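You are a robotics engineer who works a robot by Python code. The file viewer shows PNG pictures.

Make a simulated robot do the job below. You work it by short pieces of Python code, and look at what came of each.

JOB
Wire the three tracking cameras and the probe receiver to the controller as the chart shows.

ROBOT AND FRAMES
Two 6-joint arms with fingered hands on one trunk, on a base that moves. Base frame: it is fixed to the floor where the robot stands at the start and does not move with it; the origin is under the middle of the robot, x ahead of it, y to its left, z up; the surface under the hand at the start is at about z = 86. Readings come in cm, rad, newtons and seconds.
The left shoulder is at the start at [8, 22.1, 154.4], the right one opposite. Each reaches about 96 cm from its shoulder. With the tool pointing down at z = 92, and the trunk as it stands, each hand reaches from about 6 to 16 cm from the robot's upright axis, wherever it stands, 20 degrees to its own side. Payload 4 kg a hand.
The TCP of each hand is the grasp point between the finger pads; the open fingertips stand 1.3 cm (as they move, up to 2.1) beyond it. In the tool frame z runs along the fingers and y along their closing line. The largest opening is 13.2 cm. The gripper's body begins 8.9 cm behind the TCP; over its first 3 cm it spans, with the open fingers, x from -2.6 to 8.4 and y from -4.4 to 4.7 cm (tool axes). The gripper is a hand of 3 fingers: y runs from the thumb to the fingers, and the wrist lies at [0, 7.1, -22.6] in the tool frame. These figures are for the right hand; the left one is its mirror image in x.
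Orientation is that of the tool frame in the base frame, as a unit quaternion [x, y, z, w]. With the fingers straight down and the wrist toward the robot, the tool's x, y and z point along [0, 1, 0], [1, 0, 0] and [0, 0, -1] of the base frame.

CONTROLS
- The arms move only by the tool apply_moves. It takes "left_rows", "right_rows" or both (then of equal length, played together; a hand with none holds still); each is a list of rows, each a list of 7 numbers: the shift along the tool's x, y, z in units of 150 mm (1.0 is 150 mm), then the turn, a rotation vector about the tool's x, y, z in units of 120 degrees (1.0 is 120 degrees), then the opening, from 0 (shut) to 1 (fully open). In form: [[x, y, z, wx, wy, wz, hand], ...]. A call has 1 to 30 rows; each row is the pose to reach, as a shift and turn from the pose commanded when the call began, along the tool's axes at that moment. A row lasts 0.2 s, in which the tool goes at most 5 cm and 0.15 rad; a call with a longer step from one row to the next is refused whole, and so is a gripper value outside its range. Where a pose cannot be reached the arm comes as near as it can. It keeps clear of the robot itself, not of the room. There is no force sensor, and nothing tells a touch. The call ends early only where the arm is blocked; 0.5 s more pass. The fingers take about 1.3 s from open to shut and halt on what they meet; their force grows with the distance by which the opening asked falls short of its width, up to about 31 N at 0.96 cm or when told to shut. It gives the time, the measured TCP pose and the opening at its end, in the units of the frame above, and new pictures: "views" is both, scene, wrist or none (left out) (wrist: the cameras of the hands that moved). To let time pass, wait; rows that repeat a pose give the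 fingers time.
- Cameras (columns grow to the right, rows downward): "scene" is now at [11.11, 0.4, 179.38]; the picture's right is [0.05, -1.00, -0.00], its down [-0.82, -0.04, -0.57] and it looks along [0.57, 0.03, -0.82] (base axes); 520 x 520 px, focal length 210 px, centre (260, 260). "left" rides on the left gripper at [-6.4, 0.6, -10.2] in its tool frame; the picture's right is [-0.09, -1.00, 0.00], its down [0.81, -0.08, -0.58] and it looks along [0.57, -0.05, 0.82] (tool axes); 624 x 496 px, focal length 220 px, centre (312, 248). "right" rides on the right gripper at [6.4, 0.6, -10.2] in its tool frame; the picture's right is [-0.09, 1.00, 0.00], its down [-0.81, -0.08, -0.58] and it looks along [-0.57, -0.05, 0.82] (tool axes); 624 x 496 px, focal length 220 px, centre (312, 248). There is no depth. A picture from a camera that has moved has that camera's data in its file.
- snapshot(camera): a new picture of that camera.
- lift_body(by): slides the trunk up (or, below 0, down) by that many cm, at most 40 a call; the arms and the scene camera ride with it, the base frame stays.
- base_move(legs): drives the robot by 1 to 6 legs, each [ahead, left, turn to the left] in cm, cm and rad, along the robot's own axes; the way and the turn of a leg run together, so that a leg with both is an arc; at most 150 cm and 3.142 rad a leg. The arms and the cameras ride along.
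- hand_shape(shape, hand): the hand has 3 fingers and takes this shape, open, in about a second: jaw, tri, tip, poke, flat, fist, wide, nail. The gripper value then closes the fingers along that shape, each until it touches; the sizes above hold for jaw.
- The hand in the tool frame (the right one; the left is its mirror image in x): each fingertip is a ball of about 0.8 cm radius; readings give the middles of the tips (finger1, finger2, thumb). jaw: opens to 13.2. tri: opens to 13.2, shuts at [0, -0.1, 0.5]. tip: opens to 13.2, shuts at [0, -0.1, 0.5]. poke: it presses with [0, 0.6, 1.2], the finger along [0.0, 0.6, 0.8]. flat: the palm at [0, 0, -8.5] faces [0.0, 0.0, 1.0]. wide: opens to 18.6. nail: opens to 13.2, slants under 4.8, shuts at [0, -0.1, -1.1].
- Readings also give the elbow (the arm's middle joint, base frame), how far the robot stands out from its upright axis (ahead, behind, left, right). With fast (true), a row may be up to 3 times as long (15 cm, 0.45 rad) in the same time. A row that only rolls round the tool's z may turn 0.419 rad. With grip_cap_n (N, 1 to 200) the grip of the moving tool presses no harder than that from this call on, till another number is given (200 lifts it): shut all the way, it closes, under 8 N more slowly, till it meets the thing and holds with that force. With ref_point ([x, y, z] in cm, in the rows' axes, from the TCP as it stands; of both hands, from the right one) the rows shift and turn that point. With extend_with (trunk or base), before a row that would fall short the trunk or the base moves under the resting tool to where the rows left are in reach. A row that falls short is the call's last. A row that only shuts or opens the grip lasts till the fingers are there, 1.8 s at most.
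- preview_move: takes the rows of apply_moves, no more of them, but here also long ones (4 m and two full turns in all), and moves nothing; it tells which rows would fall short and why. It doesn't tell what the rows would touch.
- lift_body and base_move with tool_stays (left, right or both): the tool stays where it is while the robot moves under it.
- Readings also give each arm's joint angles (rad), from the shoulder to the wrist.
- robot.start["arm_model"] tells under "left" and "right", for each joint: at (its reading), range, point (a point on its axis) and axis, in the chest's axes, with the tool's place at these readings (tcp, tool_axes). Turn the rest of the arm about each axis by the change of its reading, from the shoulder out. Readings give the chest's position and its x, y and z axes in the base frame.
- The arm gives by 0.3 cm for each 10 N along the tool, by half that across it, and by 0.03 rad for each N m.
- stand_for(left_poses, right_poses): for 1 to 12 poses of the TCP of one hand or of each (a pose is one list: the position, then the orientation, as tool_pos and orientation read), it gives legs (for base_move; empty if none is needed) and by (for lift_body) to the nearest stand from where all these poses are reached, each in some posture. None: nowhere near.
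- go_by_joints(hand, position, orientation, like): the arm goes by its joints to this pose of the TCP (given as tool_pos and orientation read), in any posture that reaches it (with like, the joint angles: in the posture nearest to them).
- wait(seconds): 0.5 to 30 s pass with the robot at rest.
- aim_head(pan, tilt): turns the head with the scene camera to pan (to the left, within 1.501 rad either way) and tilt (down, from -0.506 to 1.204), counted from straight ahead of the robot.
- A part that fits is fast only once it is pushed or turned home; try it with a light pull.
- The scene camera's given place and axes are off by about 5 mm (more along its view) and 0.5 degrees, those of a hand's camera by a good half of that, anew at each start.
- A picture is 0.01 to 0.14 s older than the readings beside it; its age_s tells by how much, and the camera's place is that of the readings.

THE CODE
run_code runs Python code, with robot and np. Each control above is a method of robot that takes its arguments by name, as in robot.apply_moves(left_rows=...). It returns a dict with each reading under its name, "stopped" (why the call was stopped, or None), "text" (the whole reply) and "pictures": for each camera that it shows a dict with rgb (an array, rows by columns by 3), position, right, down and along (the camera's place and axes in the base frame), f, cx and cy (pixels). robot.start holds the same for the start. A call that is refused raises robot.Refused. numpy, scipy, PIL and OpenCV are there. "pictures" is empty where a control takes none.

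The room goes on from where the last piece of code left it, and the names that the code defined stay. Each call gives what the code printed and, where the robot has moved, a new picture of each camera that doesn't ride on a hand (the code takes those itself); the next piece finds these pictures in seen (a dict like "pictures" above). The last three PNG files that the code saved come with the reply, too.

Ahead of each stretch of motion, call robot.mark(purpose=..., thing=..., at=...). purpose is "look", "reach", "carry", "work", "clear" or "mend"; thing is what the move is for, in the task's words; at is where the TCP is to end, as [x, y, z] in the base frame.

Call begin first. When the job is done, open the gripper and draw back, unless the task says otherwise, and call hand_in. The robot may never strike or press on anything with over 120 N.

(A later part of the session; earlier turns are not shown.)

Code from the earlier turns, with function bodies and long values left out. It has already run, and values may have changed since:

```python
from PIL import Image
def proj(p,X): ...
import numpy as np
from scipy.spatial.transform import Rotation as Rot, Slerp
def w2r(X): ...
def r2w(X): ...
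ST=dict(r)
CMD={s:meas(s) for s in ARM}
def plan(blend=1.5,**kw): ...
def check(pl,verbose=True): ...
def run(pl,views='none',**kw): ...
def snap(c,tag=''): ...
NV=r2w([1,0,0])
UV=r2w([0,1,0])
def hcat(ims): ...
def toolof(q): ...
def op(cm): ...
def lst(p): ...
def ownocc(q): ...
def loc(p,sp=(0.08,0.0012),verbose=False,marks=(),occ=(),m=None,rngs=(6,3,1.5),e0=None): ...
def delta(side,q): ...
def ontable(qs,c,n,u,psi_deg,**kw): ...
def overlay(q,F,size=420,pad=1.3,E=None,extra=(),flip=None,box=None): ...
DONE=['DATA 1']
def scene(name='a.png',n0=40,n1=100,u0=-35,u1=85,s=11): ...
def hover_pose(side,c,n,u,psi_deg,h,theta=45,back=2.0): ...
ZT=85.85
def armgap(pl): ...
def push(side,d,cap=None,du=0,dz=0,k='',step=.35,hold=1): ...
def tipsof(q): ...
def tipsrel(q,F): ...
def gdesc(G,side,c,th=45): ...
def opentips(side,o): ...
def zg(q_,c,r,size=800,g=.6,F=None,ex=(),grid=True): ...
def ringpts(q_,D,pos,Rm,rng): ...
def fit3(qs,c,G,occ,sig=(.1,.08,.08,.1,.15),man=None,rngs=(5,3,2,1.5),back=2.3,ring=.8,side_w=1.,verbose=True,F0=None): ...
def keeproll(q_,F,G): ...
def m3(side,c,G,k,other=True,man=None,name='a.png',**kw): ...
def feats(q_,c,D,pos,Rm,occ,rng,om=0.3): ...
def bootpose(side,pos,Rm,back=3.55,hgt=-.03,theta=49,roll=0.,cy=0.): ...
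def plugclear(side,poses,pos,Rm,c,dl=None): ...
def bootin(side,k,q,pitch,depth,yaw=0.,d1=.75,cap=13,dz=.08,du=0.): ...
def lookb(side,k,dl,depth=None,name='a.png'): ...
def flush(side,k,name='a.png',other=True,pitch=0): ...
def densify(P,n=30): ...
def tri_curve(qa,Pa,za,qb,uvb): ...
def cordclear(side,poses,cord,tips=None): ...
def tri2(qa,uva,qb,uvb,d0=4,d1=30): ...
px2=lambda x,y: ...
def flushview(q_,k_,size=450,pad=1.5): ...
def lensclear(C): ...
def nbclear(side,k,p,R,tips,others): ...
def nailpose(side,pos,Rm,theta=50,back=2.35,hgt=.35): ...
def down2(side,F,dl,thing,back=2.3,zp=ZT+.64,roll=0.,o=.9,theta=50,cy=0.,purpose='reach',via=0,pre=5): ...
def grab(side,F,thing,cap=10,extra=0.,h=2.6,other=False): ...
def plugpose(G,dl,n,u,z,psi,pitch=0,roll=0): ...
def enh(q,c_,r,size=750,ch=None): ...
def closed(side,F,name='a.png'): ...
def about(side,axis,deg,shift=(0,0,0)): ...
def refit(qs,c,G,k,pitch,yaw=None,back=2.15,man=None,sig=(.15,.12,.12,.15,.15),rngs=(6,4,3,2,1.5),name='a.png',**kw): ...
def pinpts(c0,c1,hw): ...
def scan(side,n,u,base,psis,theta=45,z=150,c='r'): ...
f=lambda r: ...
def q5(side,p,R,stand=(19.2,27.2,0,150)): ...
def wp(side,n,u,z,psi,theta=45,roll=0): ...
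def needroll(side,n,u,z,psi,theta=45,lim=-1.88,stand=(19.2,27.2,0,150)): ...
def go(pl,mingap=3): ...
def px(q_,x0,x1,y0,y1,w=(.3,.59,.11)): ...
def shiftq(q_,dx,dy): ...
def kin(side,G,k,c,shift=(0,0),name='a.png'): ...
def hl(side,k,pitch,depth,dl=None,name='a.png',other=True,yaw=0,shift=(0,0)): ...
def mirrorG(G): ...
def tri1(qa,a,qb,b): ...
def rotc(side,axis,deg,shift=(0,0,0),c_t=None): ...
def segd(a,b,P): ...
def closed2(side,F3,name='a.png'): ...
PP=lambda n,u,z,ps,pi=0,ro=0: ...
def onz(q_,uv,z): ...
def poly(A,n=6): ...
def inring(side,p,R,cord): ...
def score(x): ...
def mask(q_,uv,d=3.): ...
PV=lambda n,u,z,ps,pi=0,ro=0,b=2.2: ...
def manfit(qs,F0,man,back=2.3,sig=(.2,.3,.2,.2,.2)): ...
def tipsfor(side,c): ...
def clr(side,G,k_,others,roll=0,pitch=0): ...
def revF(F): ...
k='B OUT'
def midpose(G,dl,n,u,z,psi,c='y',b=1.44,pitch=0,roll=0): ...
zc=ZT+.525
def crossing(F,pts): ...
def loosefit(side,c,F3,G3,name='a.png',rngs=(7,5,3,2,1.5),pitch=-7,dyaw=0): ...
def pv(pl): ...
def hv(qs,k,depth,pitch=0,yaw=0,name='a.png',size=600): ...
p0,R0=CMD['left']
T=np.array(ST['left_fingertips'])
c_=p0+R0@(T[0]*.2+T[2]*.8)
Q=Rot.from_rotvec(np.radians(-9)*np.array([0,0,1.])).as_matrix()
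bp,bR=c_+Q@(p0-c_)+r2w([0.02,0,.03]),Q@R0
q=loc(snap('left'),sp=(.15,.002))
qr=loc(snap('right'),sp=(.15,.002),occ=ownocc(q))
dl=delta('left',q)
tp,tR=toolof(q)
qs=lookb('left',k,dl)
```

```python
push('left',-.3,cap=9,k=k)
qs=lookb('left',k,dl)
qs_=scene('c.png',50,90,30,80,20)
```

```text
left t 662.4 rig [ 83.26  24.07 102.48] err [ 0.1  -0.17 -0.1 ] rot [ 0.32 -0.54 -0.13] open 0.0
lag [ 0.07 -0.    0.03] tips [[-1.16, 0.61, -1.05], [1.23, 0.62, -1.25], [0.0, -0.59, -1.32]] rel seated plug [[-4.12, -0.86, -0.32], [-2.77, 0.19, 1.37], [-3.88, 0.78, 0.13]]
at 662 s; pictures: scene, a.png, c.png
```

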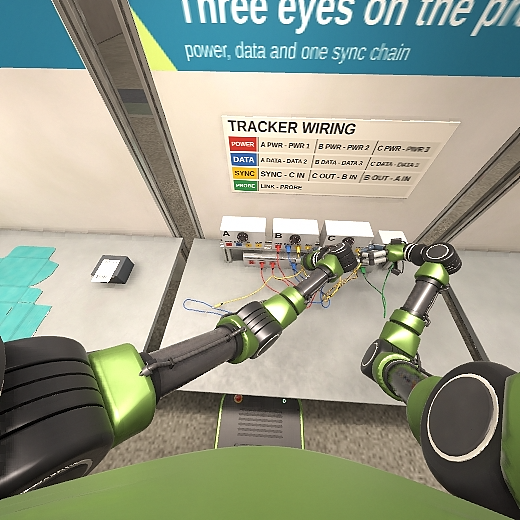

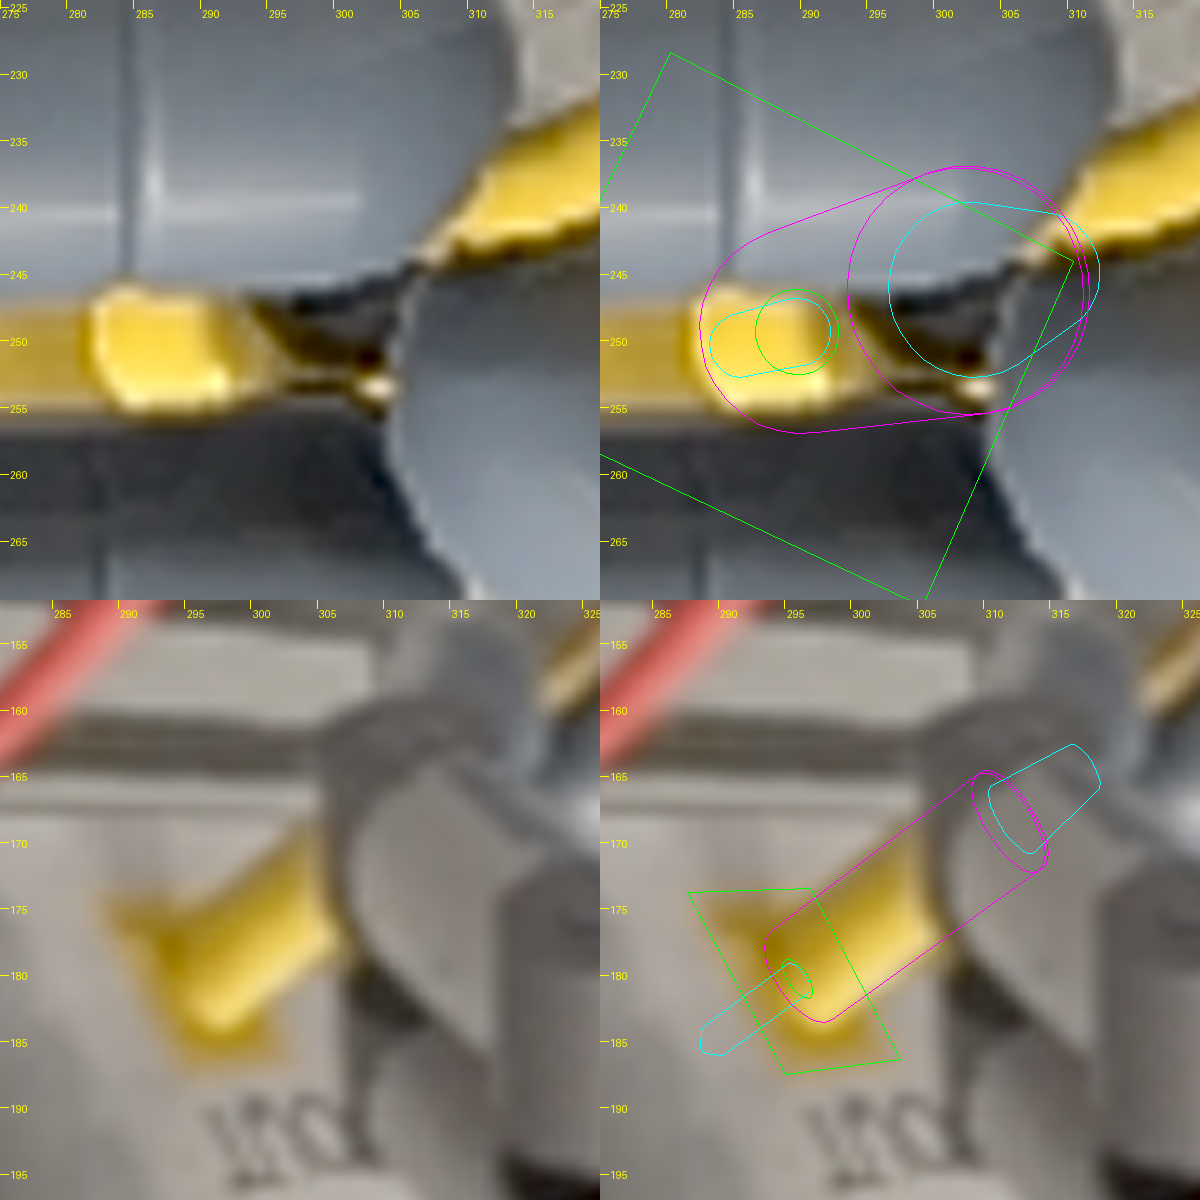

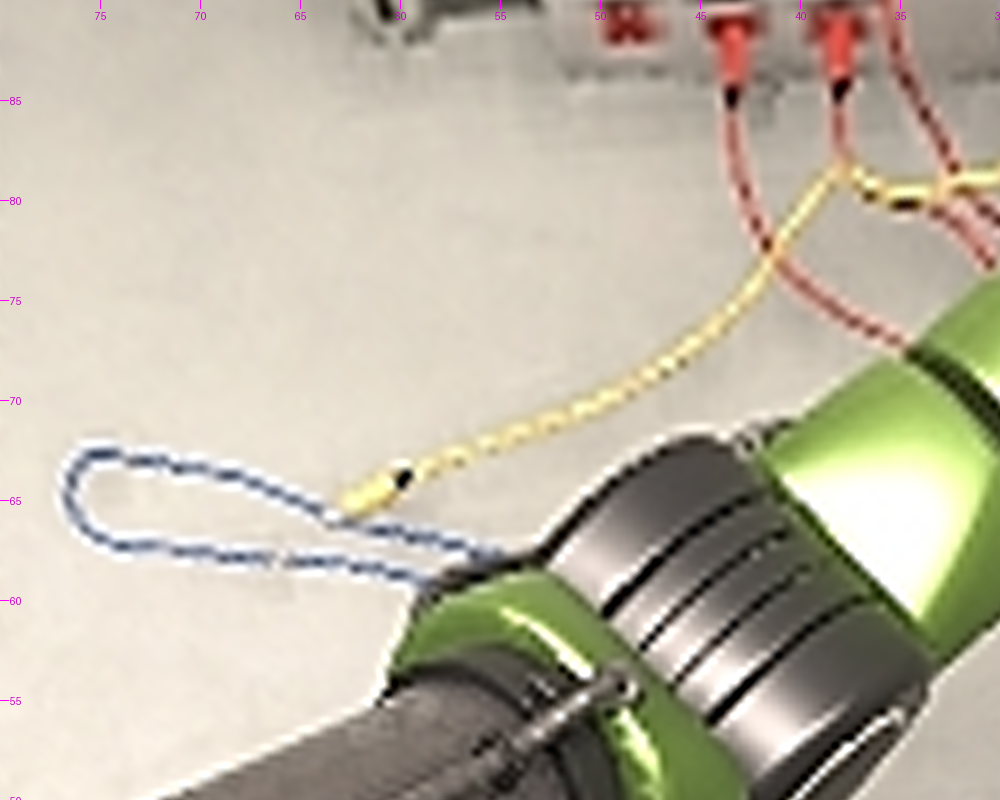

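```python
DONE.append('B OUT')
p0,R0=CMD['left']; Qp=Rot.from_rotvec(np.radians(-6)*UV).as_matrix()
WL=[(p0,R0,op(.9),.3),(p0+r2w([-.8,-.1,1.3]),R0,op(1.4),.3),(p0+r2w([-3.5,.5,3.8]),Qp@R0,op(1.6),.6),(*wp('left',73,40,108,-32,40),op(1.6),1.),(*wp('left',70,62,104,-60,48),op(1.6),1.),(*wp('left',69,78,97,-78,55),op(1.6),1.)]
hp,hR=hover_pose('right','y',65.15,61.6,115+6,2.6,theta=44,back=2.3); pr,Rr=CMD['right']
WR=[(pr+r2w([-.5,0,.2]),Rr,op(1.8),.03),(*wp('right',72,14,111,72,62),op(1.6),.8),(*wp('right',67,32,107,85,55),op(1.4),1.),(*wp('right',65,52,98,112,47),op(1.4),1.),(hp+[0,0,1.5],hR,op(1.4),.8),(hp,hR,op(1.4),.4)]
pl=plan(blend=1.5,left=WL,right=WR); print(check(pl),armgap(pl),pv(pl))
for p,R,o in pl['left'][:10]: print(w2r(p-p0).round(1),round(o*13.2,1),f(nbclear('left',k,p+dl[0],R,opentips('left',o*13.2),['B IN'])))
```

```text
left rows 23 min margin [1.01 1.   0.38 2.04 0.13 0.11] max step 0.21 end q [ 0.73  0.14  0.    1.55  0.77 -1.36 -2.89]
right rows 23 min margin [1.24 1.04 0.42 2.07 0.54 0.47] max step 0.13 end q [-0.63  0.29  0.    1.2   0.31 -0.84 -2.4 ]
True 6.5 every row is in reach
[0. 0. 0.] 0.2 [0.06, 1.53, 4.94]
[-0. -0.  0.] 0.6 [-0.07, 1.48, 5.03]
[-0.2 -0.   0.4] 1.0 [0.17, 1.65, 5.02]
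[-0.9 -0.   1.3] 1.3 [0.88, 2.26, 4.92]
[-2.1  0.2  2.5] 1.5 [2.17, 3.6, 5.03]
[-3.6  1.3  3.6] 1.6 [3.05, 5.21, 5.22]
[-4.8  3.8  4.1] 1.6 [4.0, 6.52, 5.41]
[-6.   7.   4.4] 1.6 [5.16, 7.77, 6.57]
[-7.1 10.   4.7] 1.6 [7.22, 8.96, 7.78]
[-8.3 13.2  5. ] 1.6 [9.9, 10.23, 9.68]
at 662 s; pictures: scene
```

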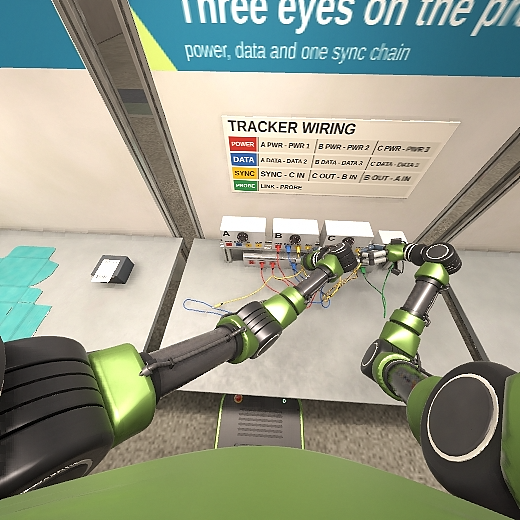

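```python
k='A IN'; thing='other plug of the last yellow cord (B OUT-A IN)'
robot.mark(purpose='reach',thing=thing,at=lst(hp))
if go(pl):
    q=loc(snap('right','hover'),sp=(.15,.002),verbose=True); dl=delta('right',q); print('true-cmd',w2r(dl[0]).round(2))
    F=ontable([q],'y',65.15,61.6,115,rngs=(14,8,5,3,2,1.5)); print(tipsrel(q,F).round(2).tolist())
    ql=loc(snap('left'),sp=(.15,.002),occ=ownocc(q),verbose=True)
    hcat([Image.fromarray(q['rgb']).resize((880,700)),overlay(q,F,700,pad=2.2,E=F['E'][0])]).save('a.png'); hcat([Image.fromarray(ql['rgb']).resize((880,700)),overlay(ql,F,700,pad=2.5)]).save('b.png')
```

```text
left rows 23 min margin [1.01 1.   0.38 2.04 0.13 0.11] max step 0.21 end q [ 0.73  0.14  0.    1.55  0.77 -1.36 -2.89]
right rows 23 min margin [1.24 1.04 0.42 2.07 0.54 0.47] max step 0.13 end q [-0.63  0.29  0.    1.2   0.31 -0.84 -2.4 ]
arm gap 6.5
left t 668.6 rig [69.65 77.01 96.89] err [ 0.15 -0.15 -0.11] rot [ 0.1  -0.02  0.01] open 1.54
right t 668.6 rig [65.44 61.74 88.93] err [ 0.03 -0.06 -0.08] rot [ 0.05 -0.17 -0.34] open 1.38
loc right 534 0 pts 0 e [0. 0. 0.] [0. 0. 0.] sd [0.15 0.15 0.15] bias 0.0 rms 0.0
true-cmd [ 0.06 -0.25 -0.06]
y mid [65.29 61.26 86.38] ypr [118.2  -0.1   0. ] sd [0.01 0.03 0.01] [0.2 0.2 0.1] n [130] rms 0.3 bias [-0.1 -0.1] bw 0.75
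[[-2.07, 1.64, 2.95], [-0.54, 0.58, 4.38], [-2.35, -1.79, 2.65]]
loc left 535 3 pts 69 e [ 0.   -0.04 -0.04] [0.   0.01 0.02] sd [0.059 0.088 0.049] bias 0.03 rms 0.15
at 669 s; pictures: scene, a.png, b.png
```

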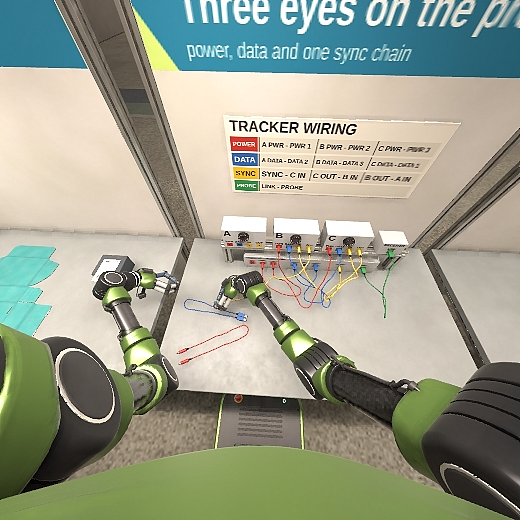

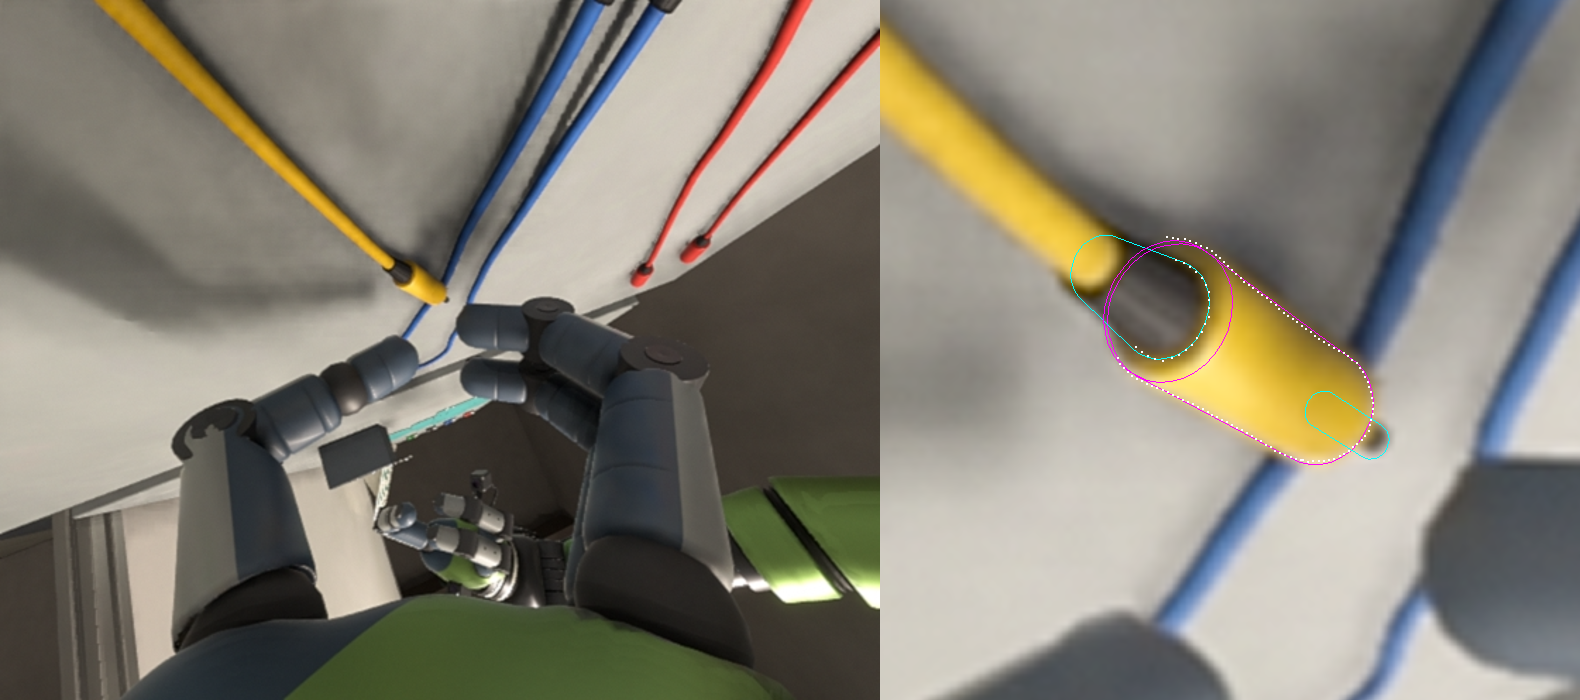

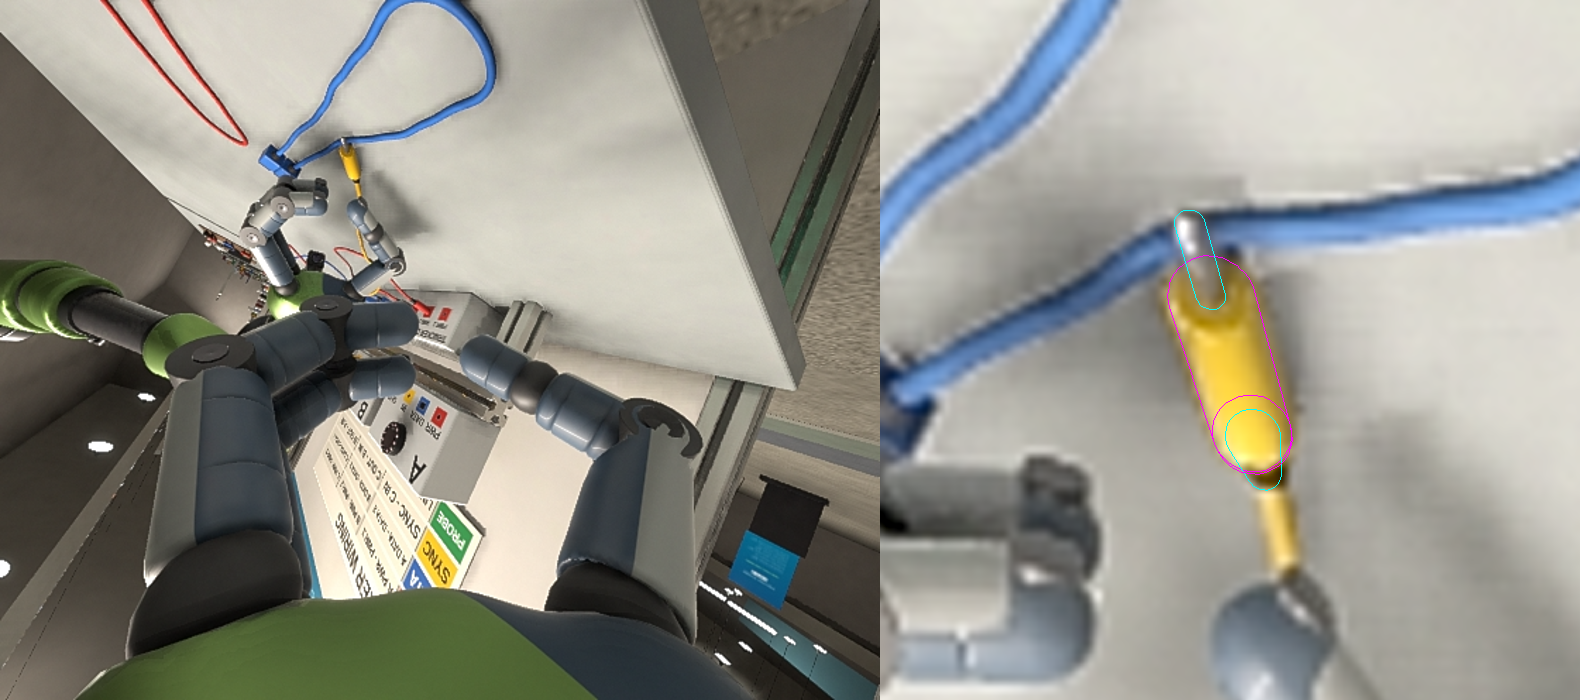

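```python
s_=624/880
B1u=np.array([w2r(onz(q,np.array(u_)*s_,ZT+.22)) for u_ in [(585,20),(540,100),(500,175),(470,222),(453,260),(447,277),(425,310),(405,337)]]); B1l=np.array([w2r(onz(q,np.array(u_)*s_,ZT+.22)) for u_ in [(650,25),(590,115),(540,188),(505,235),(484,268),(472,298)]])
print(B1u.round(2),B1l.round(2))
q1,F1=down2('right',F,dl,thing,back=2.25,zp=ZT+.7,o=.9,theta=44,pre=-6,roll=-4,cy=.05)
```

```text
[[61.77 53.63 86.07]
 [62.19 54.99 86.07]
 [62.72 56.93 86.07]
 [63.4  58.63 86.07]
 [63.83 60.68 86.07]
 [63.99 61.9  86.07]
 [65.01 64.59 86.07]
 [66.27 67.5  86.07]] [[59.98 53.96 86.07]
 [60.39 55.74 86.07]
 [60.98 57.98 86.07]
 [61.68 60.08 86.07]
 [62.16 62.19 86.07]
 [62.28 65.13 86.07]]
right t 670.3 rig [65.45 61.7  86.55] err [ 0.05 -0.04  0.16] rot [-0.11 -0.29 -0.26] open 0.85
y mid [65.59 61.2  86.37] ypr [107.8  -0.3   0. ] sd [0.01 0.05 0.01] [0.2 0.2 0.1] n [107] rms 0.32 bias [-0.1  -0.15] bw 0.74
tips [[1.19, 1.26, -1.03], [-1.23, 1.21, -1.14], [-0.01, -1.23, -1.34]] rel plug [[-2.33, 1.38, 0.47], [-0.63, 0.5, 1.95], [-1.89, -1.4, 0.37]] true-cmd [ 0.16 -0.21  0.13] was [ 0.06 -0.25 -0.06]
at 670 s; pictures: scene, a.png
```

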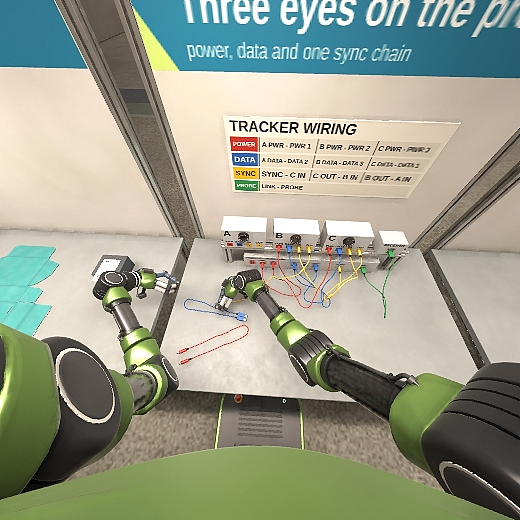

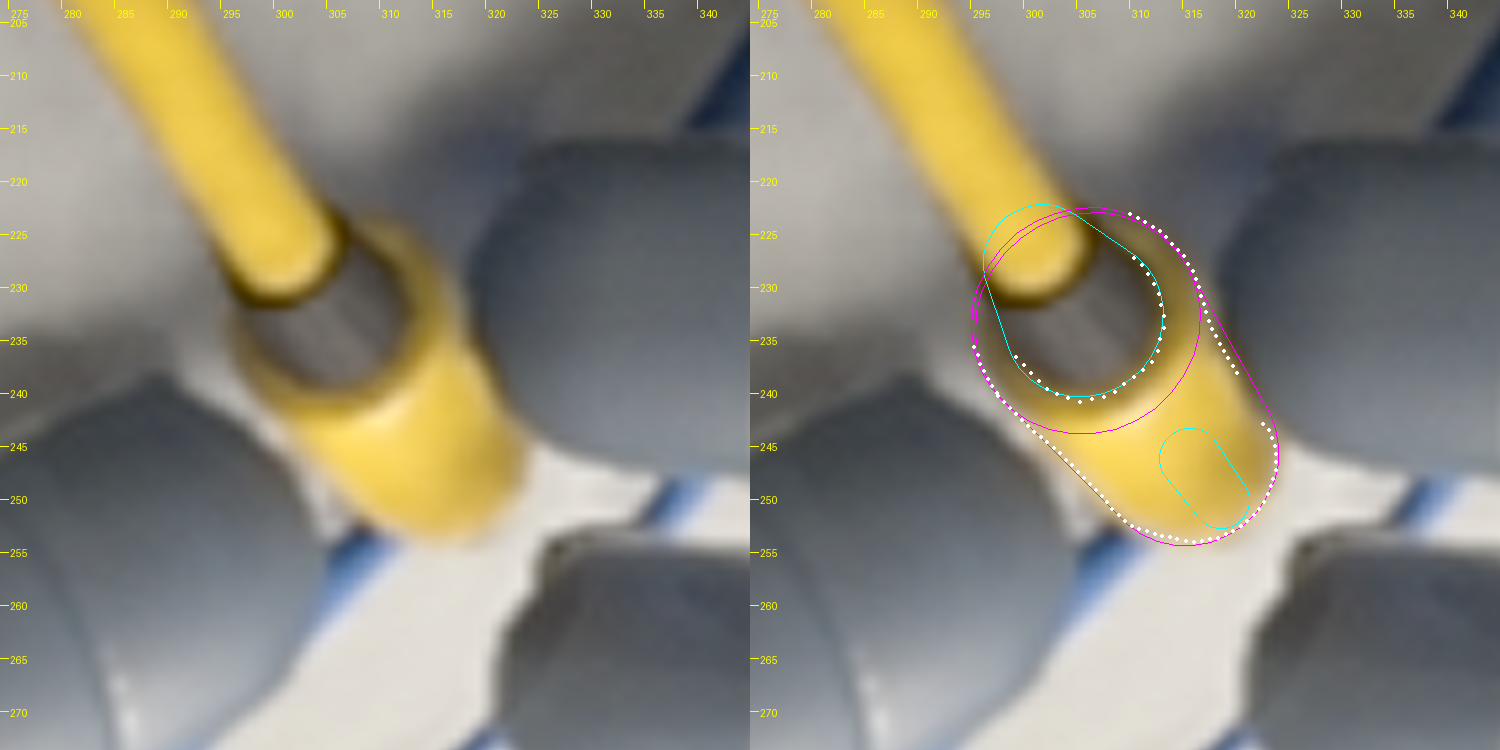

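```python
tp_,tR_=rotc('right',[0,0,1],-7,shift=F1['R']@np.array([-.1,0,0])+[0,0,-.22])
robot.mark(purpose='reach',thing=thing,at=lst(tp_))
run({'right':[(tp_,tR_,op(.9)),(tp_,tR_,op(.9)),(tp_,tR_,0.)]},grip_cap_n=5)
qc,Fc,G=closed('right',F1); print(w2r(Fc['pos']-Fc['R'][:,0]*2.25).round(2))
```

```text
right t 672.2 rig [65.8  61.67 86.51] err [ 0.22 -0.01  0.34] rot [-0.13 -0.28 -0.4 ] open 0.28
y mid [65.79 61.19 86.4 ] ypr [106.5   1.4   0. ] sd [0.01 0.07 0.02] [0.3 0.4 0.1] n [71] rms 0.48 bias [-0.1   0.11] bw 0.75
closed [[1.24, 1.17, -1.11], [-1.17, 0.61, -1.22], [-0.05, -0.87, -1.34]] [[-2.38, 1.28, 0.41], [-0.84, -0.22, 1.64], [-2.0, -1.15, 0.46]] [ 2.15 -0.35 -0.17] yaw,pitch,roll [-10.7   3.4  -3.6] true-cmd [ 0.36 -0.22  0.3 ]
[66.02 60.41 86.38]
at 672 s; pictures: scene, a.png
```

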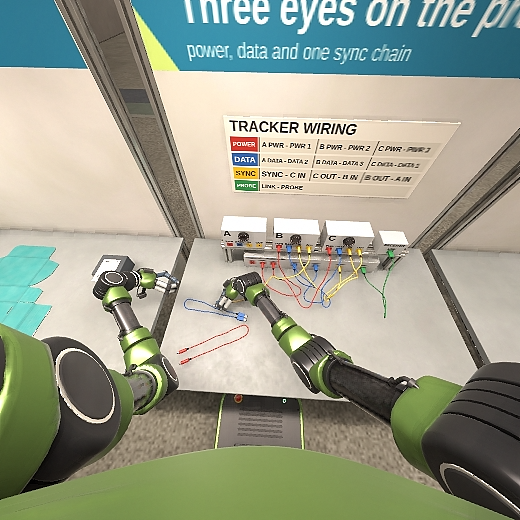

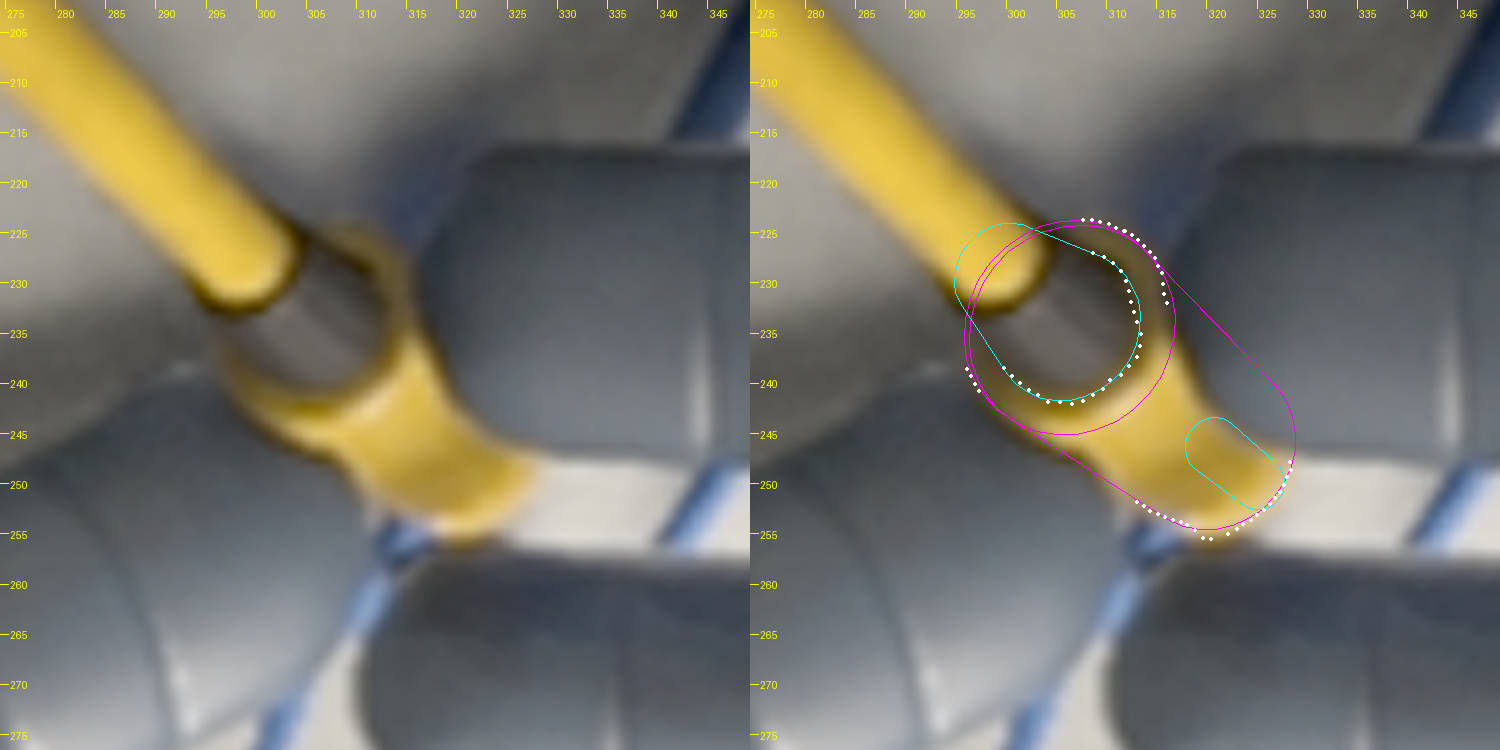

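```python
dlf=(r2w([.15,-.23,-.05]),delta('right',qc)[1])
W=[(*midpose(G,dlf,65.9,60.5,zc+.95,106.5,b=2.25,pitch=1.4),0.,.25),(*midpose(G,dlf,64.45,63.0,zc+.95,108,b=2.25,pitch=1.4),0.,.5),(*midpose(G,dlf,64.42,63.05,zc+.68,108,b=2.25,pitch=0),0.,.25)]
pl=plan(blend=.7,right=W)
robot.mark(purpose='carry',thing=thing+': rest it on the cord for a deeper grip',at=lst(W[-1][0]))
if check(pl) and armgap(pl)>3:
    run(pl,grip_cap_n=8)
    q=loc(snap('right'),sp=(.15,.002)); ql=loc(snap('left'),sp=(.15,.002),occ=ownocc(q)); oc=ownocc(q)
    F2=fit3([q,ql],'y',G,[oc,oc+ownocc(ql)],back=2.25,sig=(.12,.15,.1,.12,.15)); G2=keeproll(q,F2,G); print(*gdesc(G2,'right','y'),tipsrel(q,F2).round(2).tolist(),ST['right_fingertips'])
    print('pivot',w2r(F2['pos']-F2['R'][:,0]*2.25).round(2),np.degrees(F2['x'][3:]).round(1))
    c_=proj(ql,F2['pos'][None])[0]
    hcat([zg(q,(312,215),70,800,F=F2),zg(ql,c_+[0,5],35,800,F=F2)]).save('a.png')
```

```text
right rows 4 min margin [1.18 1.48 1.05 2.57 1.17 0.67] max step 0.03 end q [-0.69  0.35  0.    1.08  0.23 -0.83 -2.28]
right t 673.5 rig [64.31 64.1  87.1 ] err [ 0.16 -0.23 -0.07] rot [-0.05 -0.31 -0.53] open 0.05
pivot shift [ 0.03 -0.07 -0.13] yaw,pitch [109.4  -0.7] tip sd [0.011 0.063 0.02 ] n [80, 38] rms 0.46
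front face from pinch [ 2.09 -0.29 -0.34] yaw,pitch,roll [-9.2  2.4 -3.7] [[-2.18, 1.19, 0.49], [-0.8, -0.25, 1.79], [-1.9, -1.21, 0.49]] [[1.16, 1.09, -1.03], [-1.17, 0.61, -1.22], [-0.06, -0.94, -1.23]]
pivot [64.72 62.96 86.9 ] [109.4  -0.7   0. ]
at 674 s; pictures: scene, a.png
```

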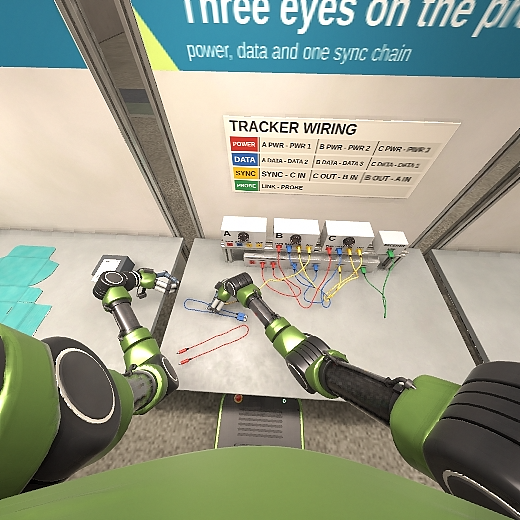

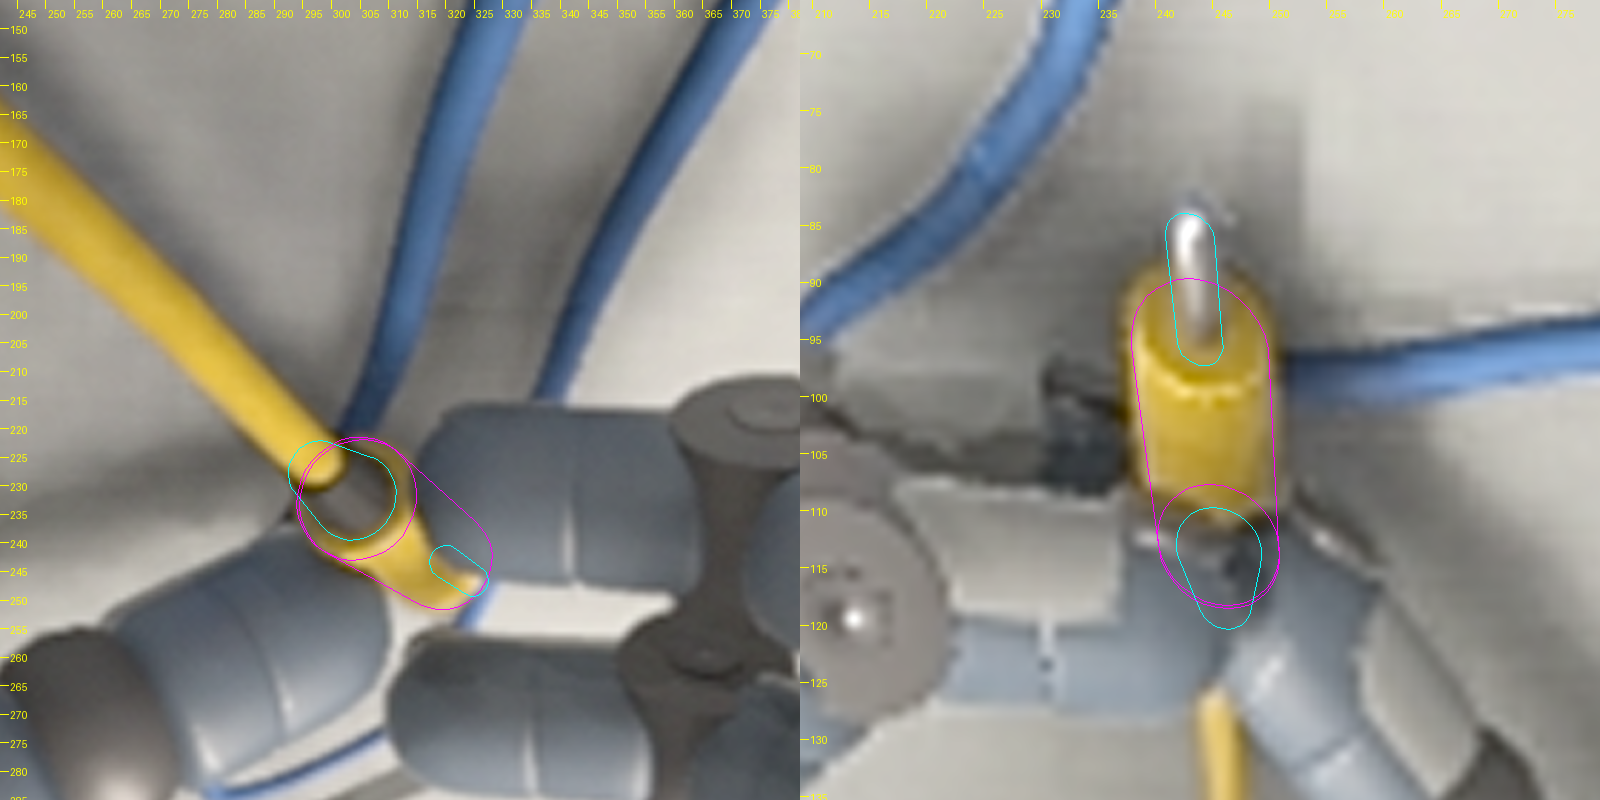

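```python
print(crossing(F2,[onz(q,u_,ZT+.22) for u_ in [(307.7,205),(305.3,213),(303,219)]]))
print(crossing(F2,[onz(ql,u_,ZT+.22) for u_ in [(252,98.7),(257,98.4),(263,97.6)]]))
F2b=fit3([q],'y',G,[oc],back=2.25,sig=(.1,.1,.1,.12,.15)); print(tipsrel(q,F2b).round(2).tolist(),w2r(F2b['pos']-F2b['R'][:,0]*2.25).round(2),crossing(F2b,[onz(q,u_,ZT+.22) for u_ in [(307.7,205),(305.3,213),(303,219)]]))
```

```text
('back', np.float64(2.18), 'angle', np.float64(147.0), [[-3.45, 0.83], [-2.88, 0.47], [-2.43, 0.16]])
('back', np.float64(1.66), 'angle', np.float64(137.0), [[-1.25, -0.36], [-0.72, -0.88], [-0.03, -1.49]])
pivot shift [ 0.05 -0.09 -0.13] yaw,pitch [108.   -0.8] tip sd [0.016 0.099 0.034] n [86] rms 0.31
[[-2.19, 1.21, 0.5], [-0.77, -0.2, 1.8], [-1.85, -1.18, 0.5]] [64.74 62.95 86.89] ('back', np.float64(2.12), 'angle', np.float64(148.0), [[-3.45, 0.82], [-2.87, 0.47], [-2.41, 0.17]])
at 674 s; pictures: none, as the robot has not moved
```

```python
p0,R0=CMD['right']; ax=F2['R'][:,0]; p1=p0+ax*.15+[0,0,-.12]; tp_=p1+np.array([0,0,-.48])-ax*.2
robot.mark(purpose='reach',thing=thing+': deeper grip',at=lst(tp_))
run({'right':[(p1,R0,0.),(p1,R0,op(.9)),((p1+tp_)/2,R0,op(.9)),(tp_,R0,op(.9))]})
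F3=dict(F2); F3['pos']=F2['pos']+ax*.15+[0,0,-.1]; G3=G2
F4,q,ql=loosefit('right','y',F3,G3,pitch=-3)
```

```text
right t 675.4 rig [64.34 64.25 86.62] err [ 0.16 -0.03  0.05] rot [-0.05 -0.35 -0.45] open 0.88
pivot shift [ 0.38 -1.57 -0.27] yaw,pitch [103.9   4.4] tip sd [0.005 0.036 0.015] n [118, 18] rms 0.29
[[-0.95, 1.47, 0.4], [0.91, 0.53, 1.65], [-0.48, -1.3, 0.09]] [[1.22, 1.26, -1.11], [-1.21, 1.18, -1.17], [0.03, -1.25, -1.2]] [65.06 61.49 86.53] true-cmd [ 0.29 -0.31  0.08] front face from pinch [ 0.66 -0.25 -0.12] yaw,pitch,roll [-14.6   7.8  -3.2]
at 675 s; pictures: scene, a.png
```

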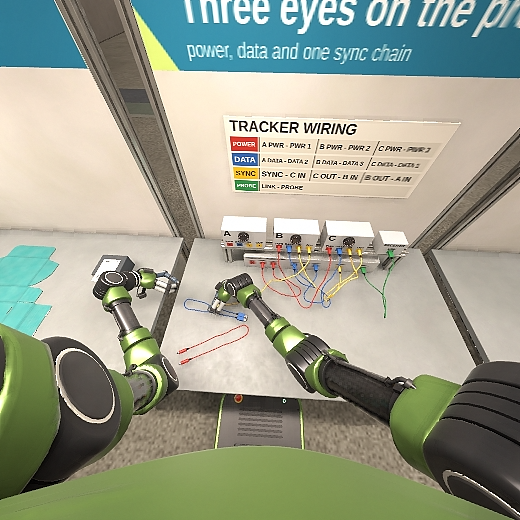

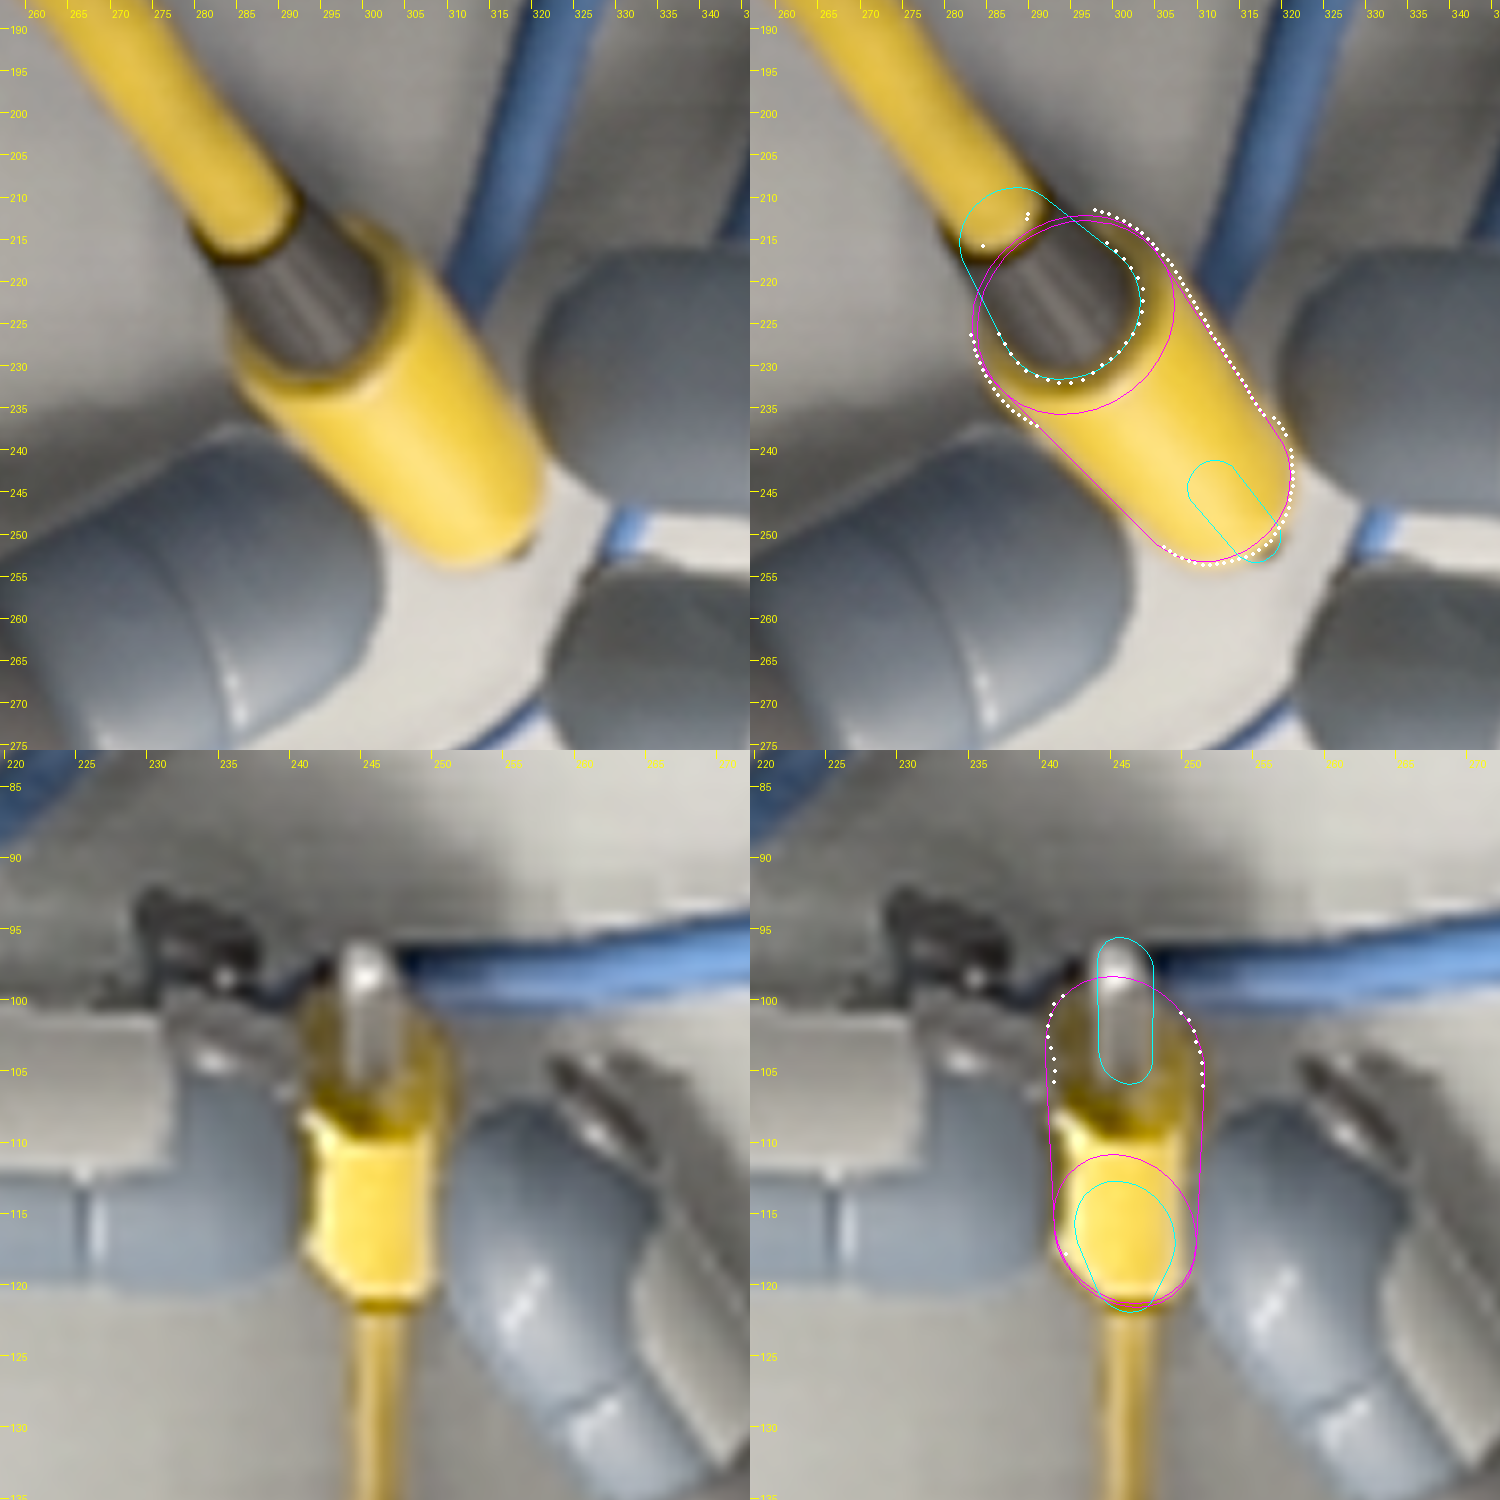

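```python
tp,tR=toolof(q); TW=np.array([w2r(t@tR.T+tp) for t in tipsof(q)]); print(TW.round(2))
print(crossing(F4,[onz(q,u_,ZT+.22) for u_ in [(321,192),(317,206),(312,221)]]))
print(crossing(F4,[onz(ql,u_,ZT+.22) for u_ in [(252,98.7),(257,98.4),(263,97.6)]]))
print([w2r(onz(q,u_,ZT+.22)).round(2) for u_ in [(321,192),(317,206),(312,221),(329,250)]])
hcat([Image.fromarray(q['rgb']),Image.fromarray(ql['rgb'])]).resize((1872,744)).save('b.png'); qs_=scene('c.png',50,100,15,80,14)
```

```text
[[63.32 62.42 87.03]
 [63.82 64.35 88.42]
 [65.89 63.56 86.76]]
('back', np.float64(-0.12), 'angle', np.float64(156.0), [[-3.39, 1.56], [-2.48, 1.17], [-1.3, 0.63]])
('back', np.float64(0.12), 'angle', np.float64(143.0), [[0.28, -0.3], [0.87, -0.76], [1.61, -1.3]])
[array([63.81, 60.05, 86.07]), array([63.97, 61.03, 86.07]), array([64.21, 62.3 , 86.07]), array([62.79, 68.5 , 86.07])]
at 675 s; pictures: b.png, c.png
```

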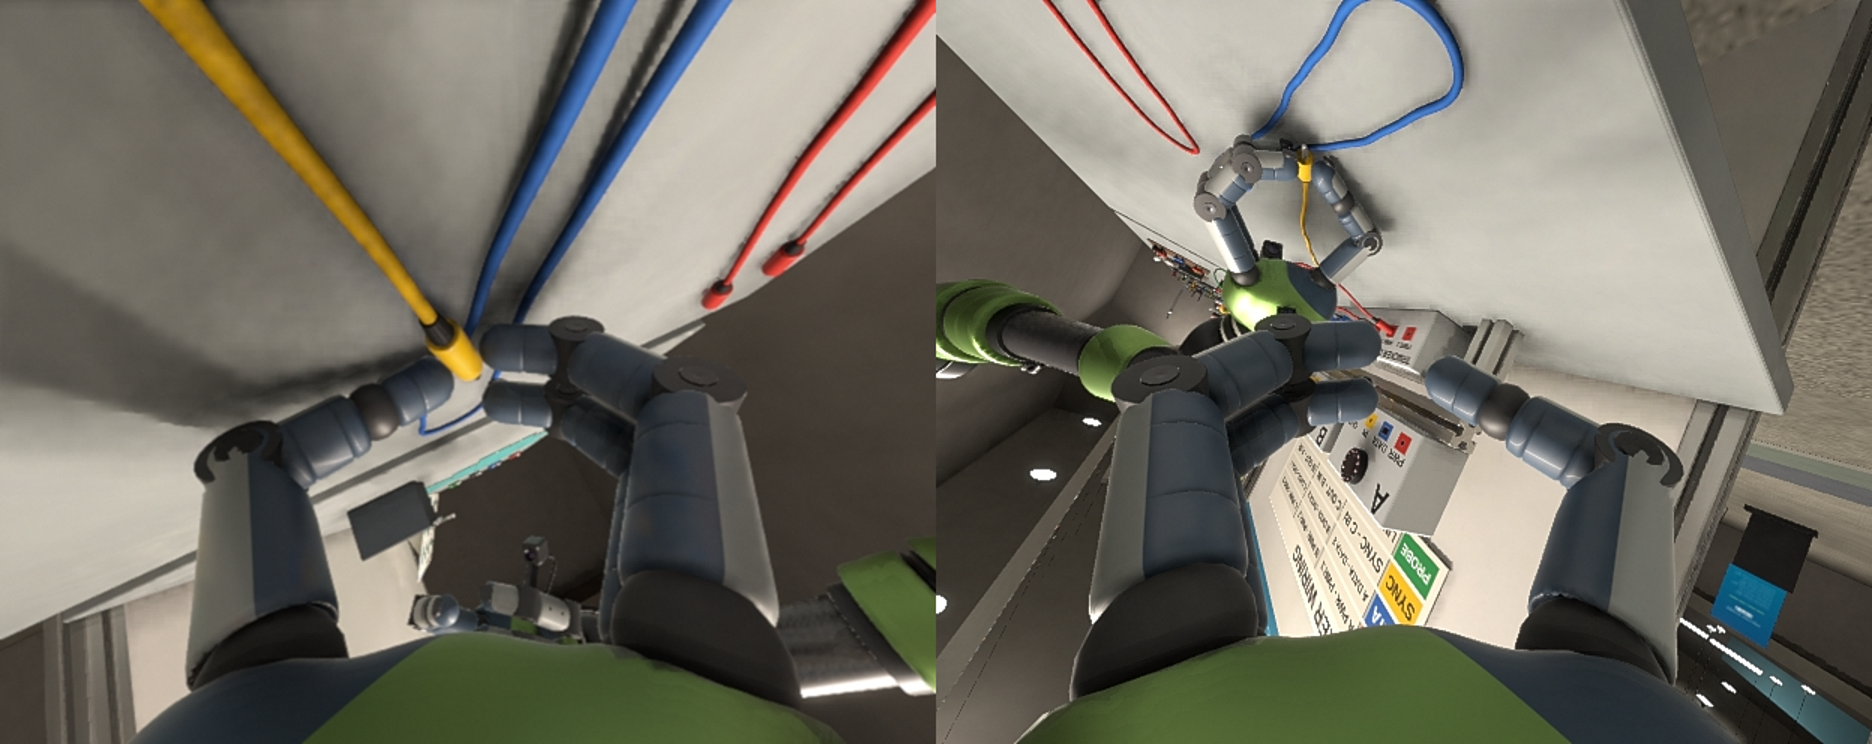

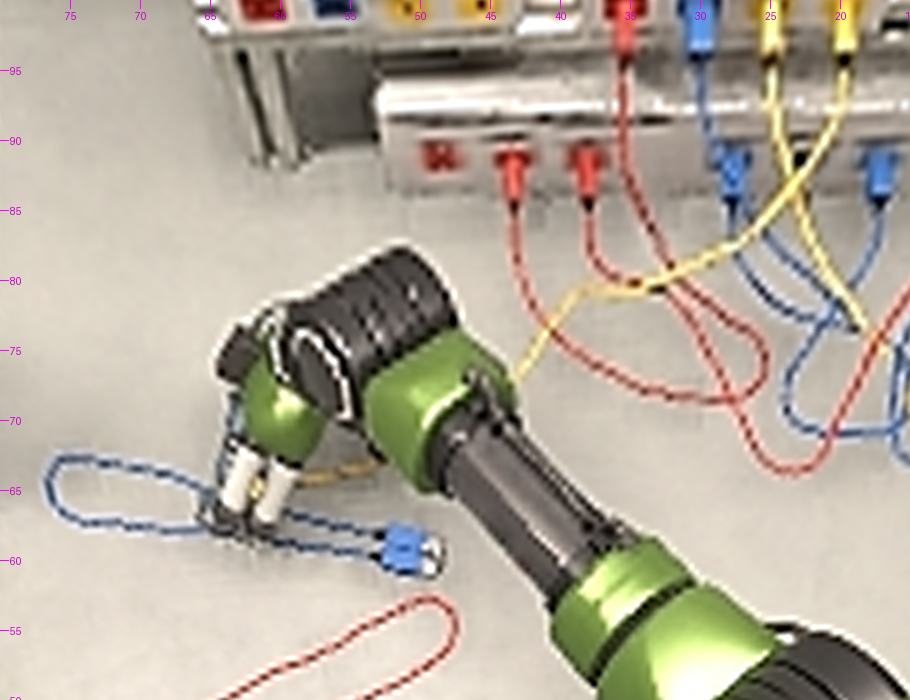

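```python
p0,R0=CMD['right']; T=np.array(ST['right_fingertips']); cf=p0+R0@T[0]; ct=p0+R0@T[2]
Q1=Rot.from_rotvec(F4['R'][:,0]*np.radians(-4)).as_matrix(); p1=ct+Q1@(p0-ct); R1_=Q1@R0; cf=p1+R1_@T[0]
Q2=Rot.from_euler('z',7,degrees=True).as_matrix(); tp_=cf+Q2@(p1-cf)-F4['R'][:,0]*.25+F4['R'][:,1]*-.05+[0,0,-.05]; tR_=Q2@R1_
robot.mark(purpose='mend',thing=thing+': take it again',at=lst(tp_))
run({'right':[((p0+tp_)/2,Slerp([0,1],Rot.from_matrix([R0,tR_]))(.5).as_matrix(),op(.9)),(tp_,tR_,op(.9)),(tp_,tR_,0.)]},grip_cap_n=6)
F5,q,ql=loosefit('right','y',F4,G3,pitch=3,dyaw=3); G=keeproll(q,F5,G3)
```

```text
right t 677.1 rig [64.13 64.19 86.6 ] err [0.04 0.01 0.2 ] rot [-0.17 -0.42 -0.02] open 0.31
pivot shift [ 0.02 -0.02  0.04] yaw,pitch [114.1   4.4] tip sd [0.007 0.031 0.014] n [105, 12] rms 0.23
[[-0.59, 1.27, -0.06], [1.04, -0.17, 1.15], [-0.24, -1.23, 0.06]] [[1.17, 1.26, -1.03], [-1.24, 0.65, -1.17], [-0.05, -0.9, -1.26]] [65.08 61.47 86.57] true-cmd [ 0.12 -0.06 -0.02] front face from pinch [0.48 0.06 0.17] yaw,pitch,roll [-11.6   8.1  -3.5]
at 677 s; pictures: scene, a.png
```

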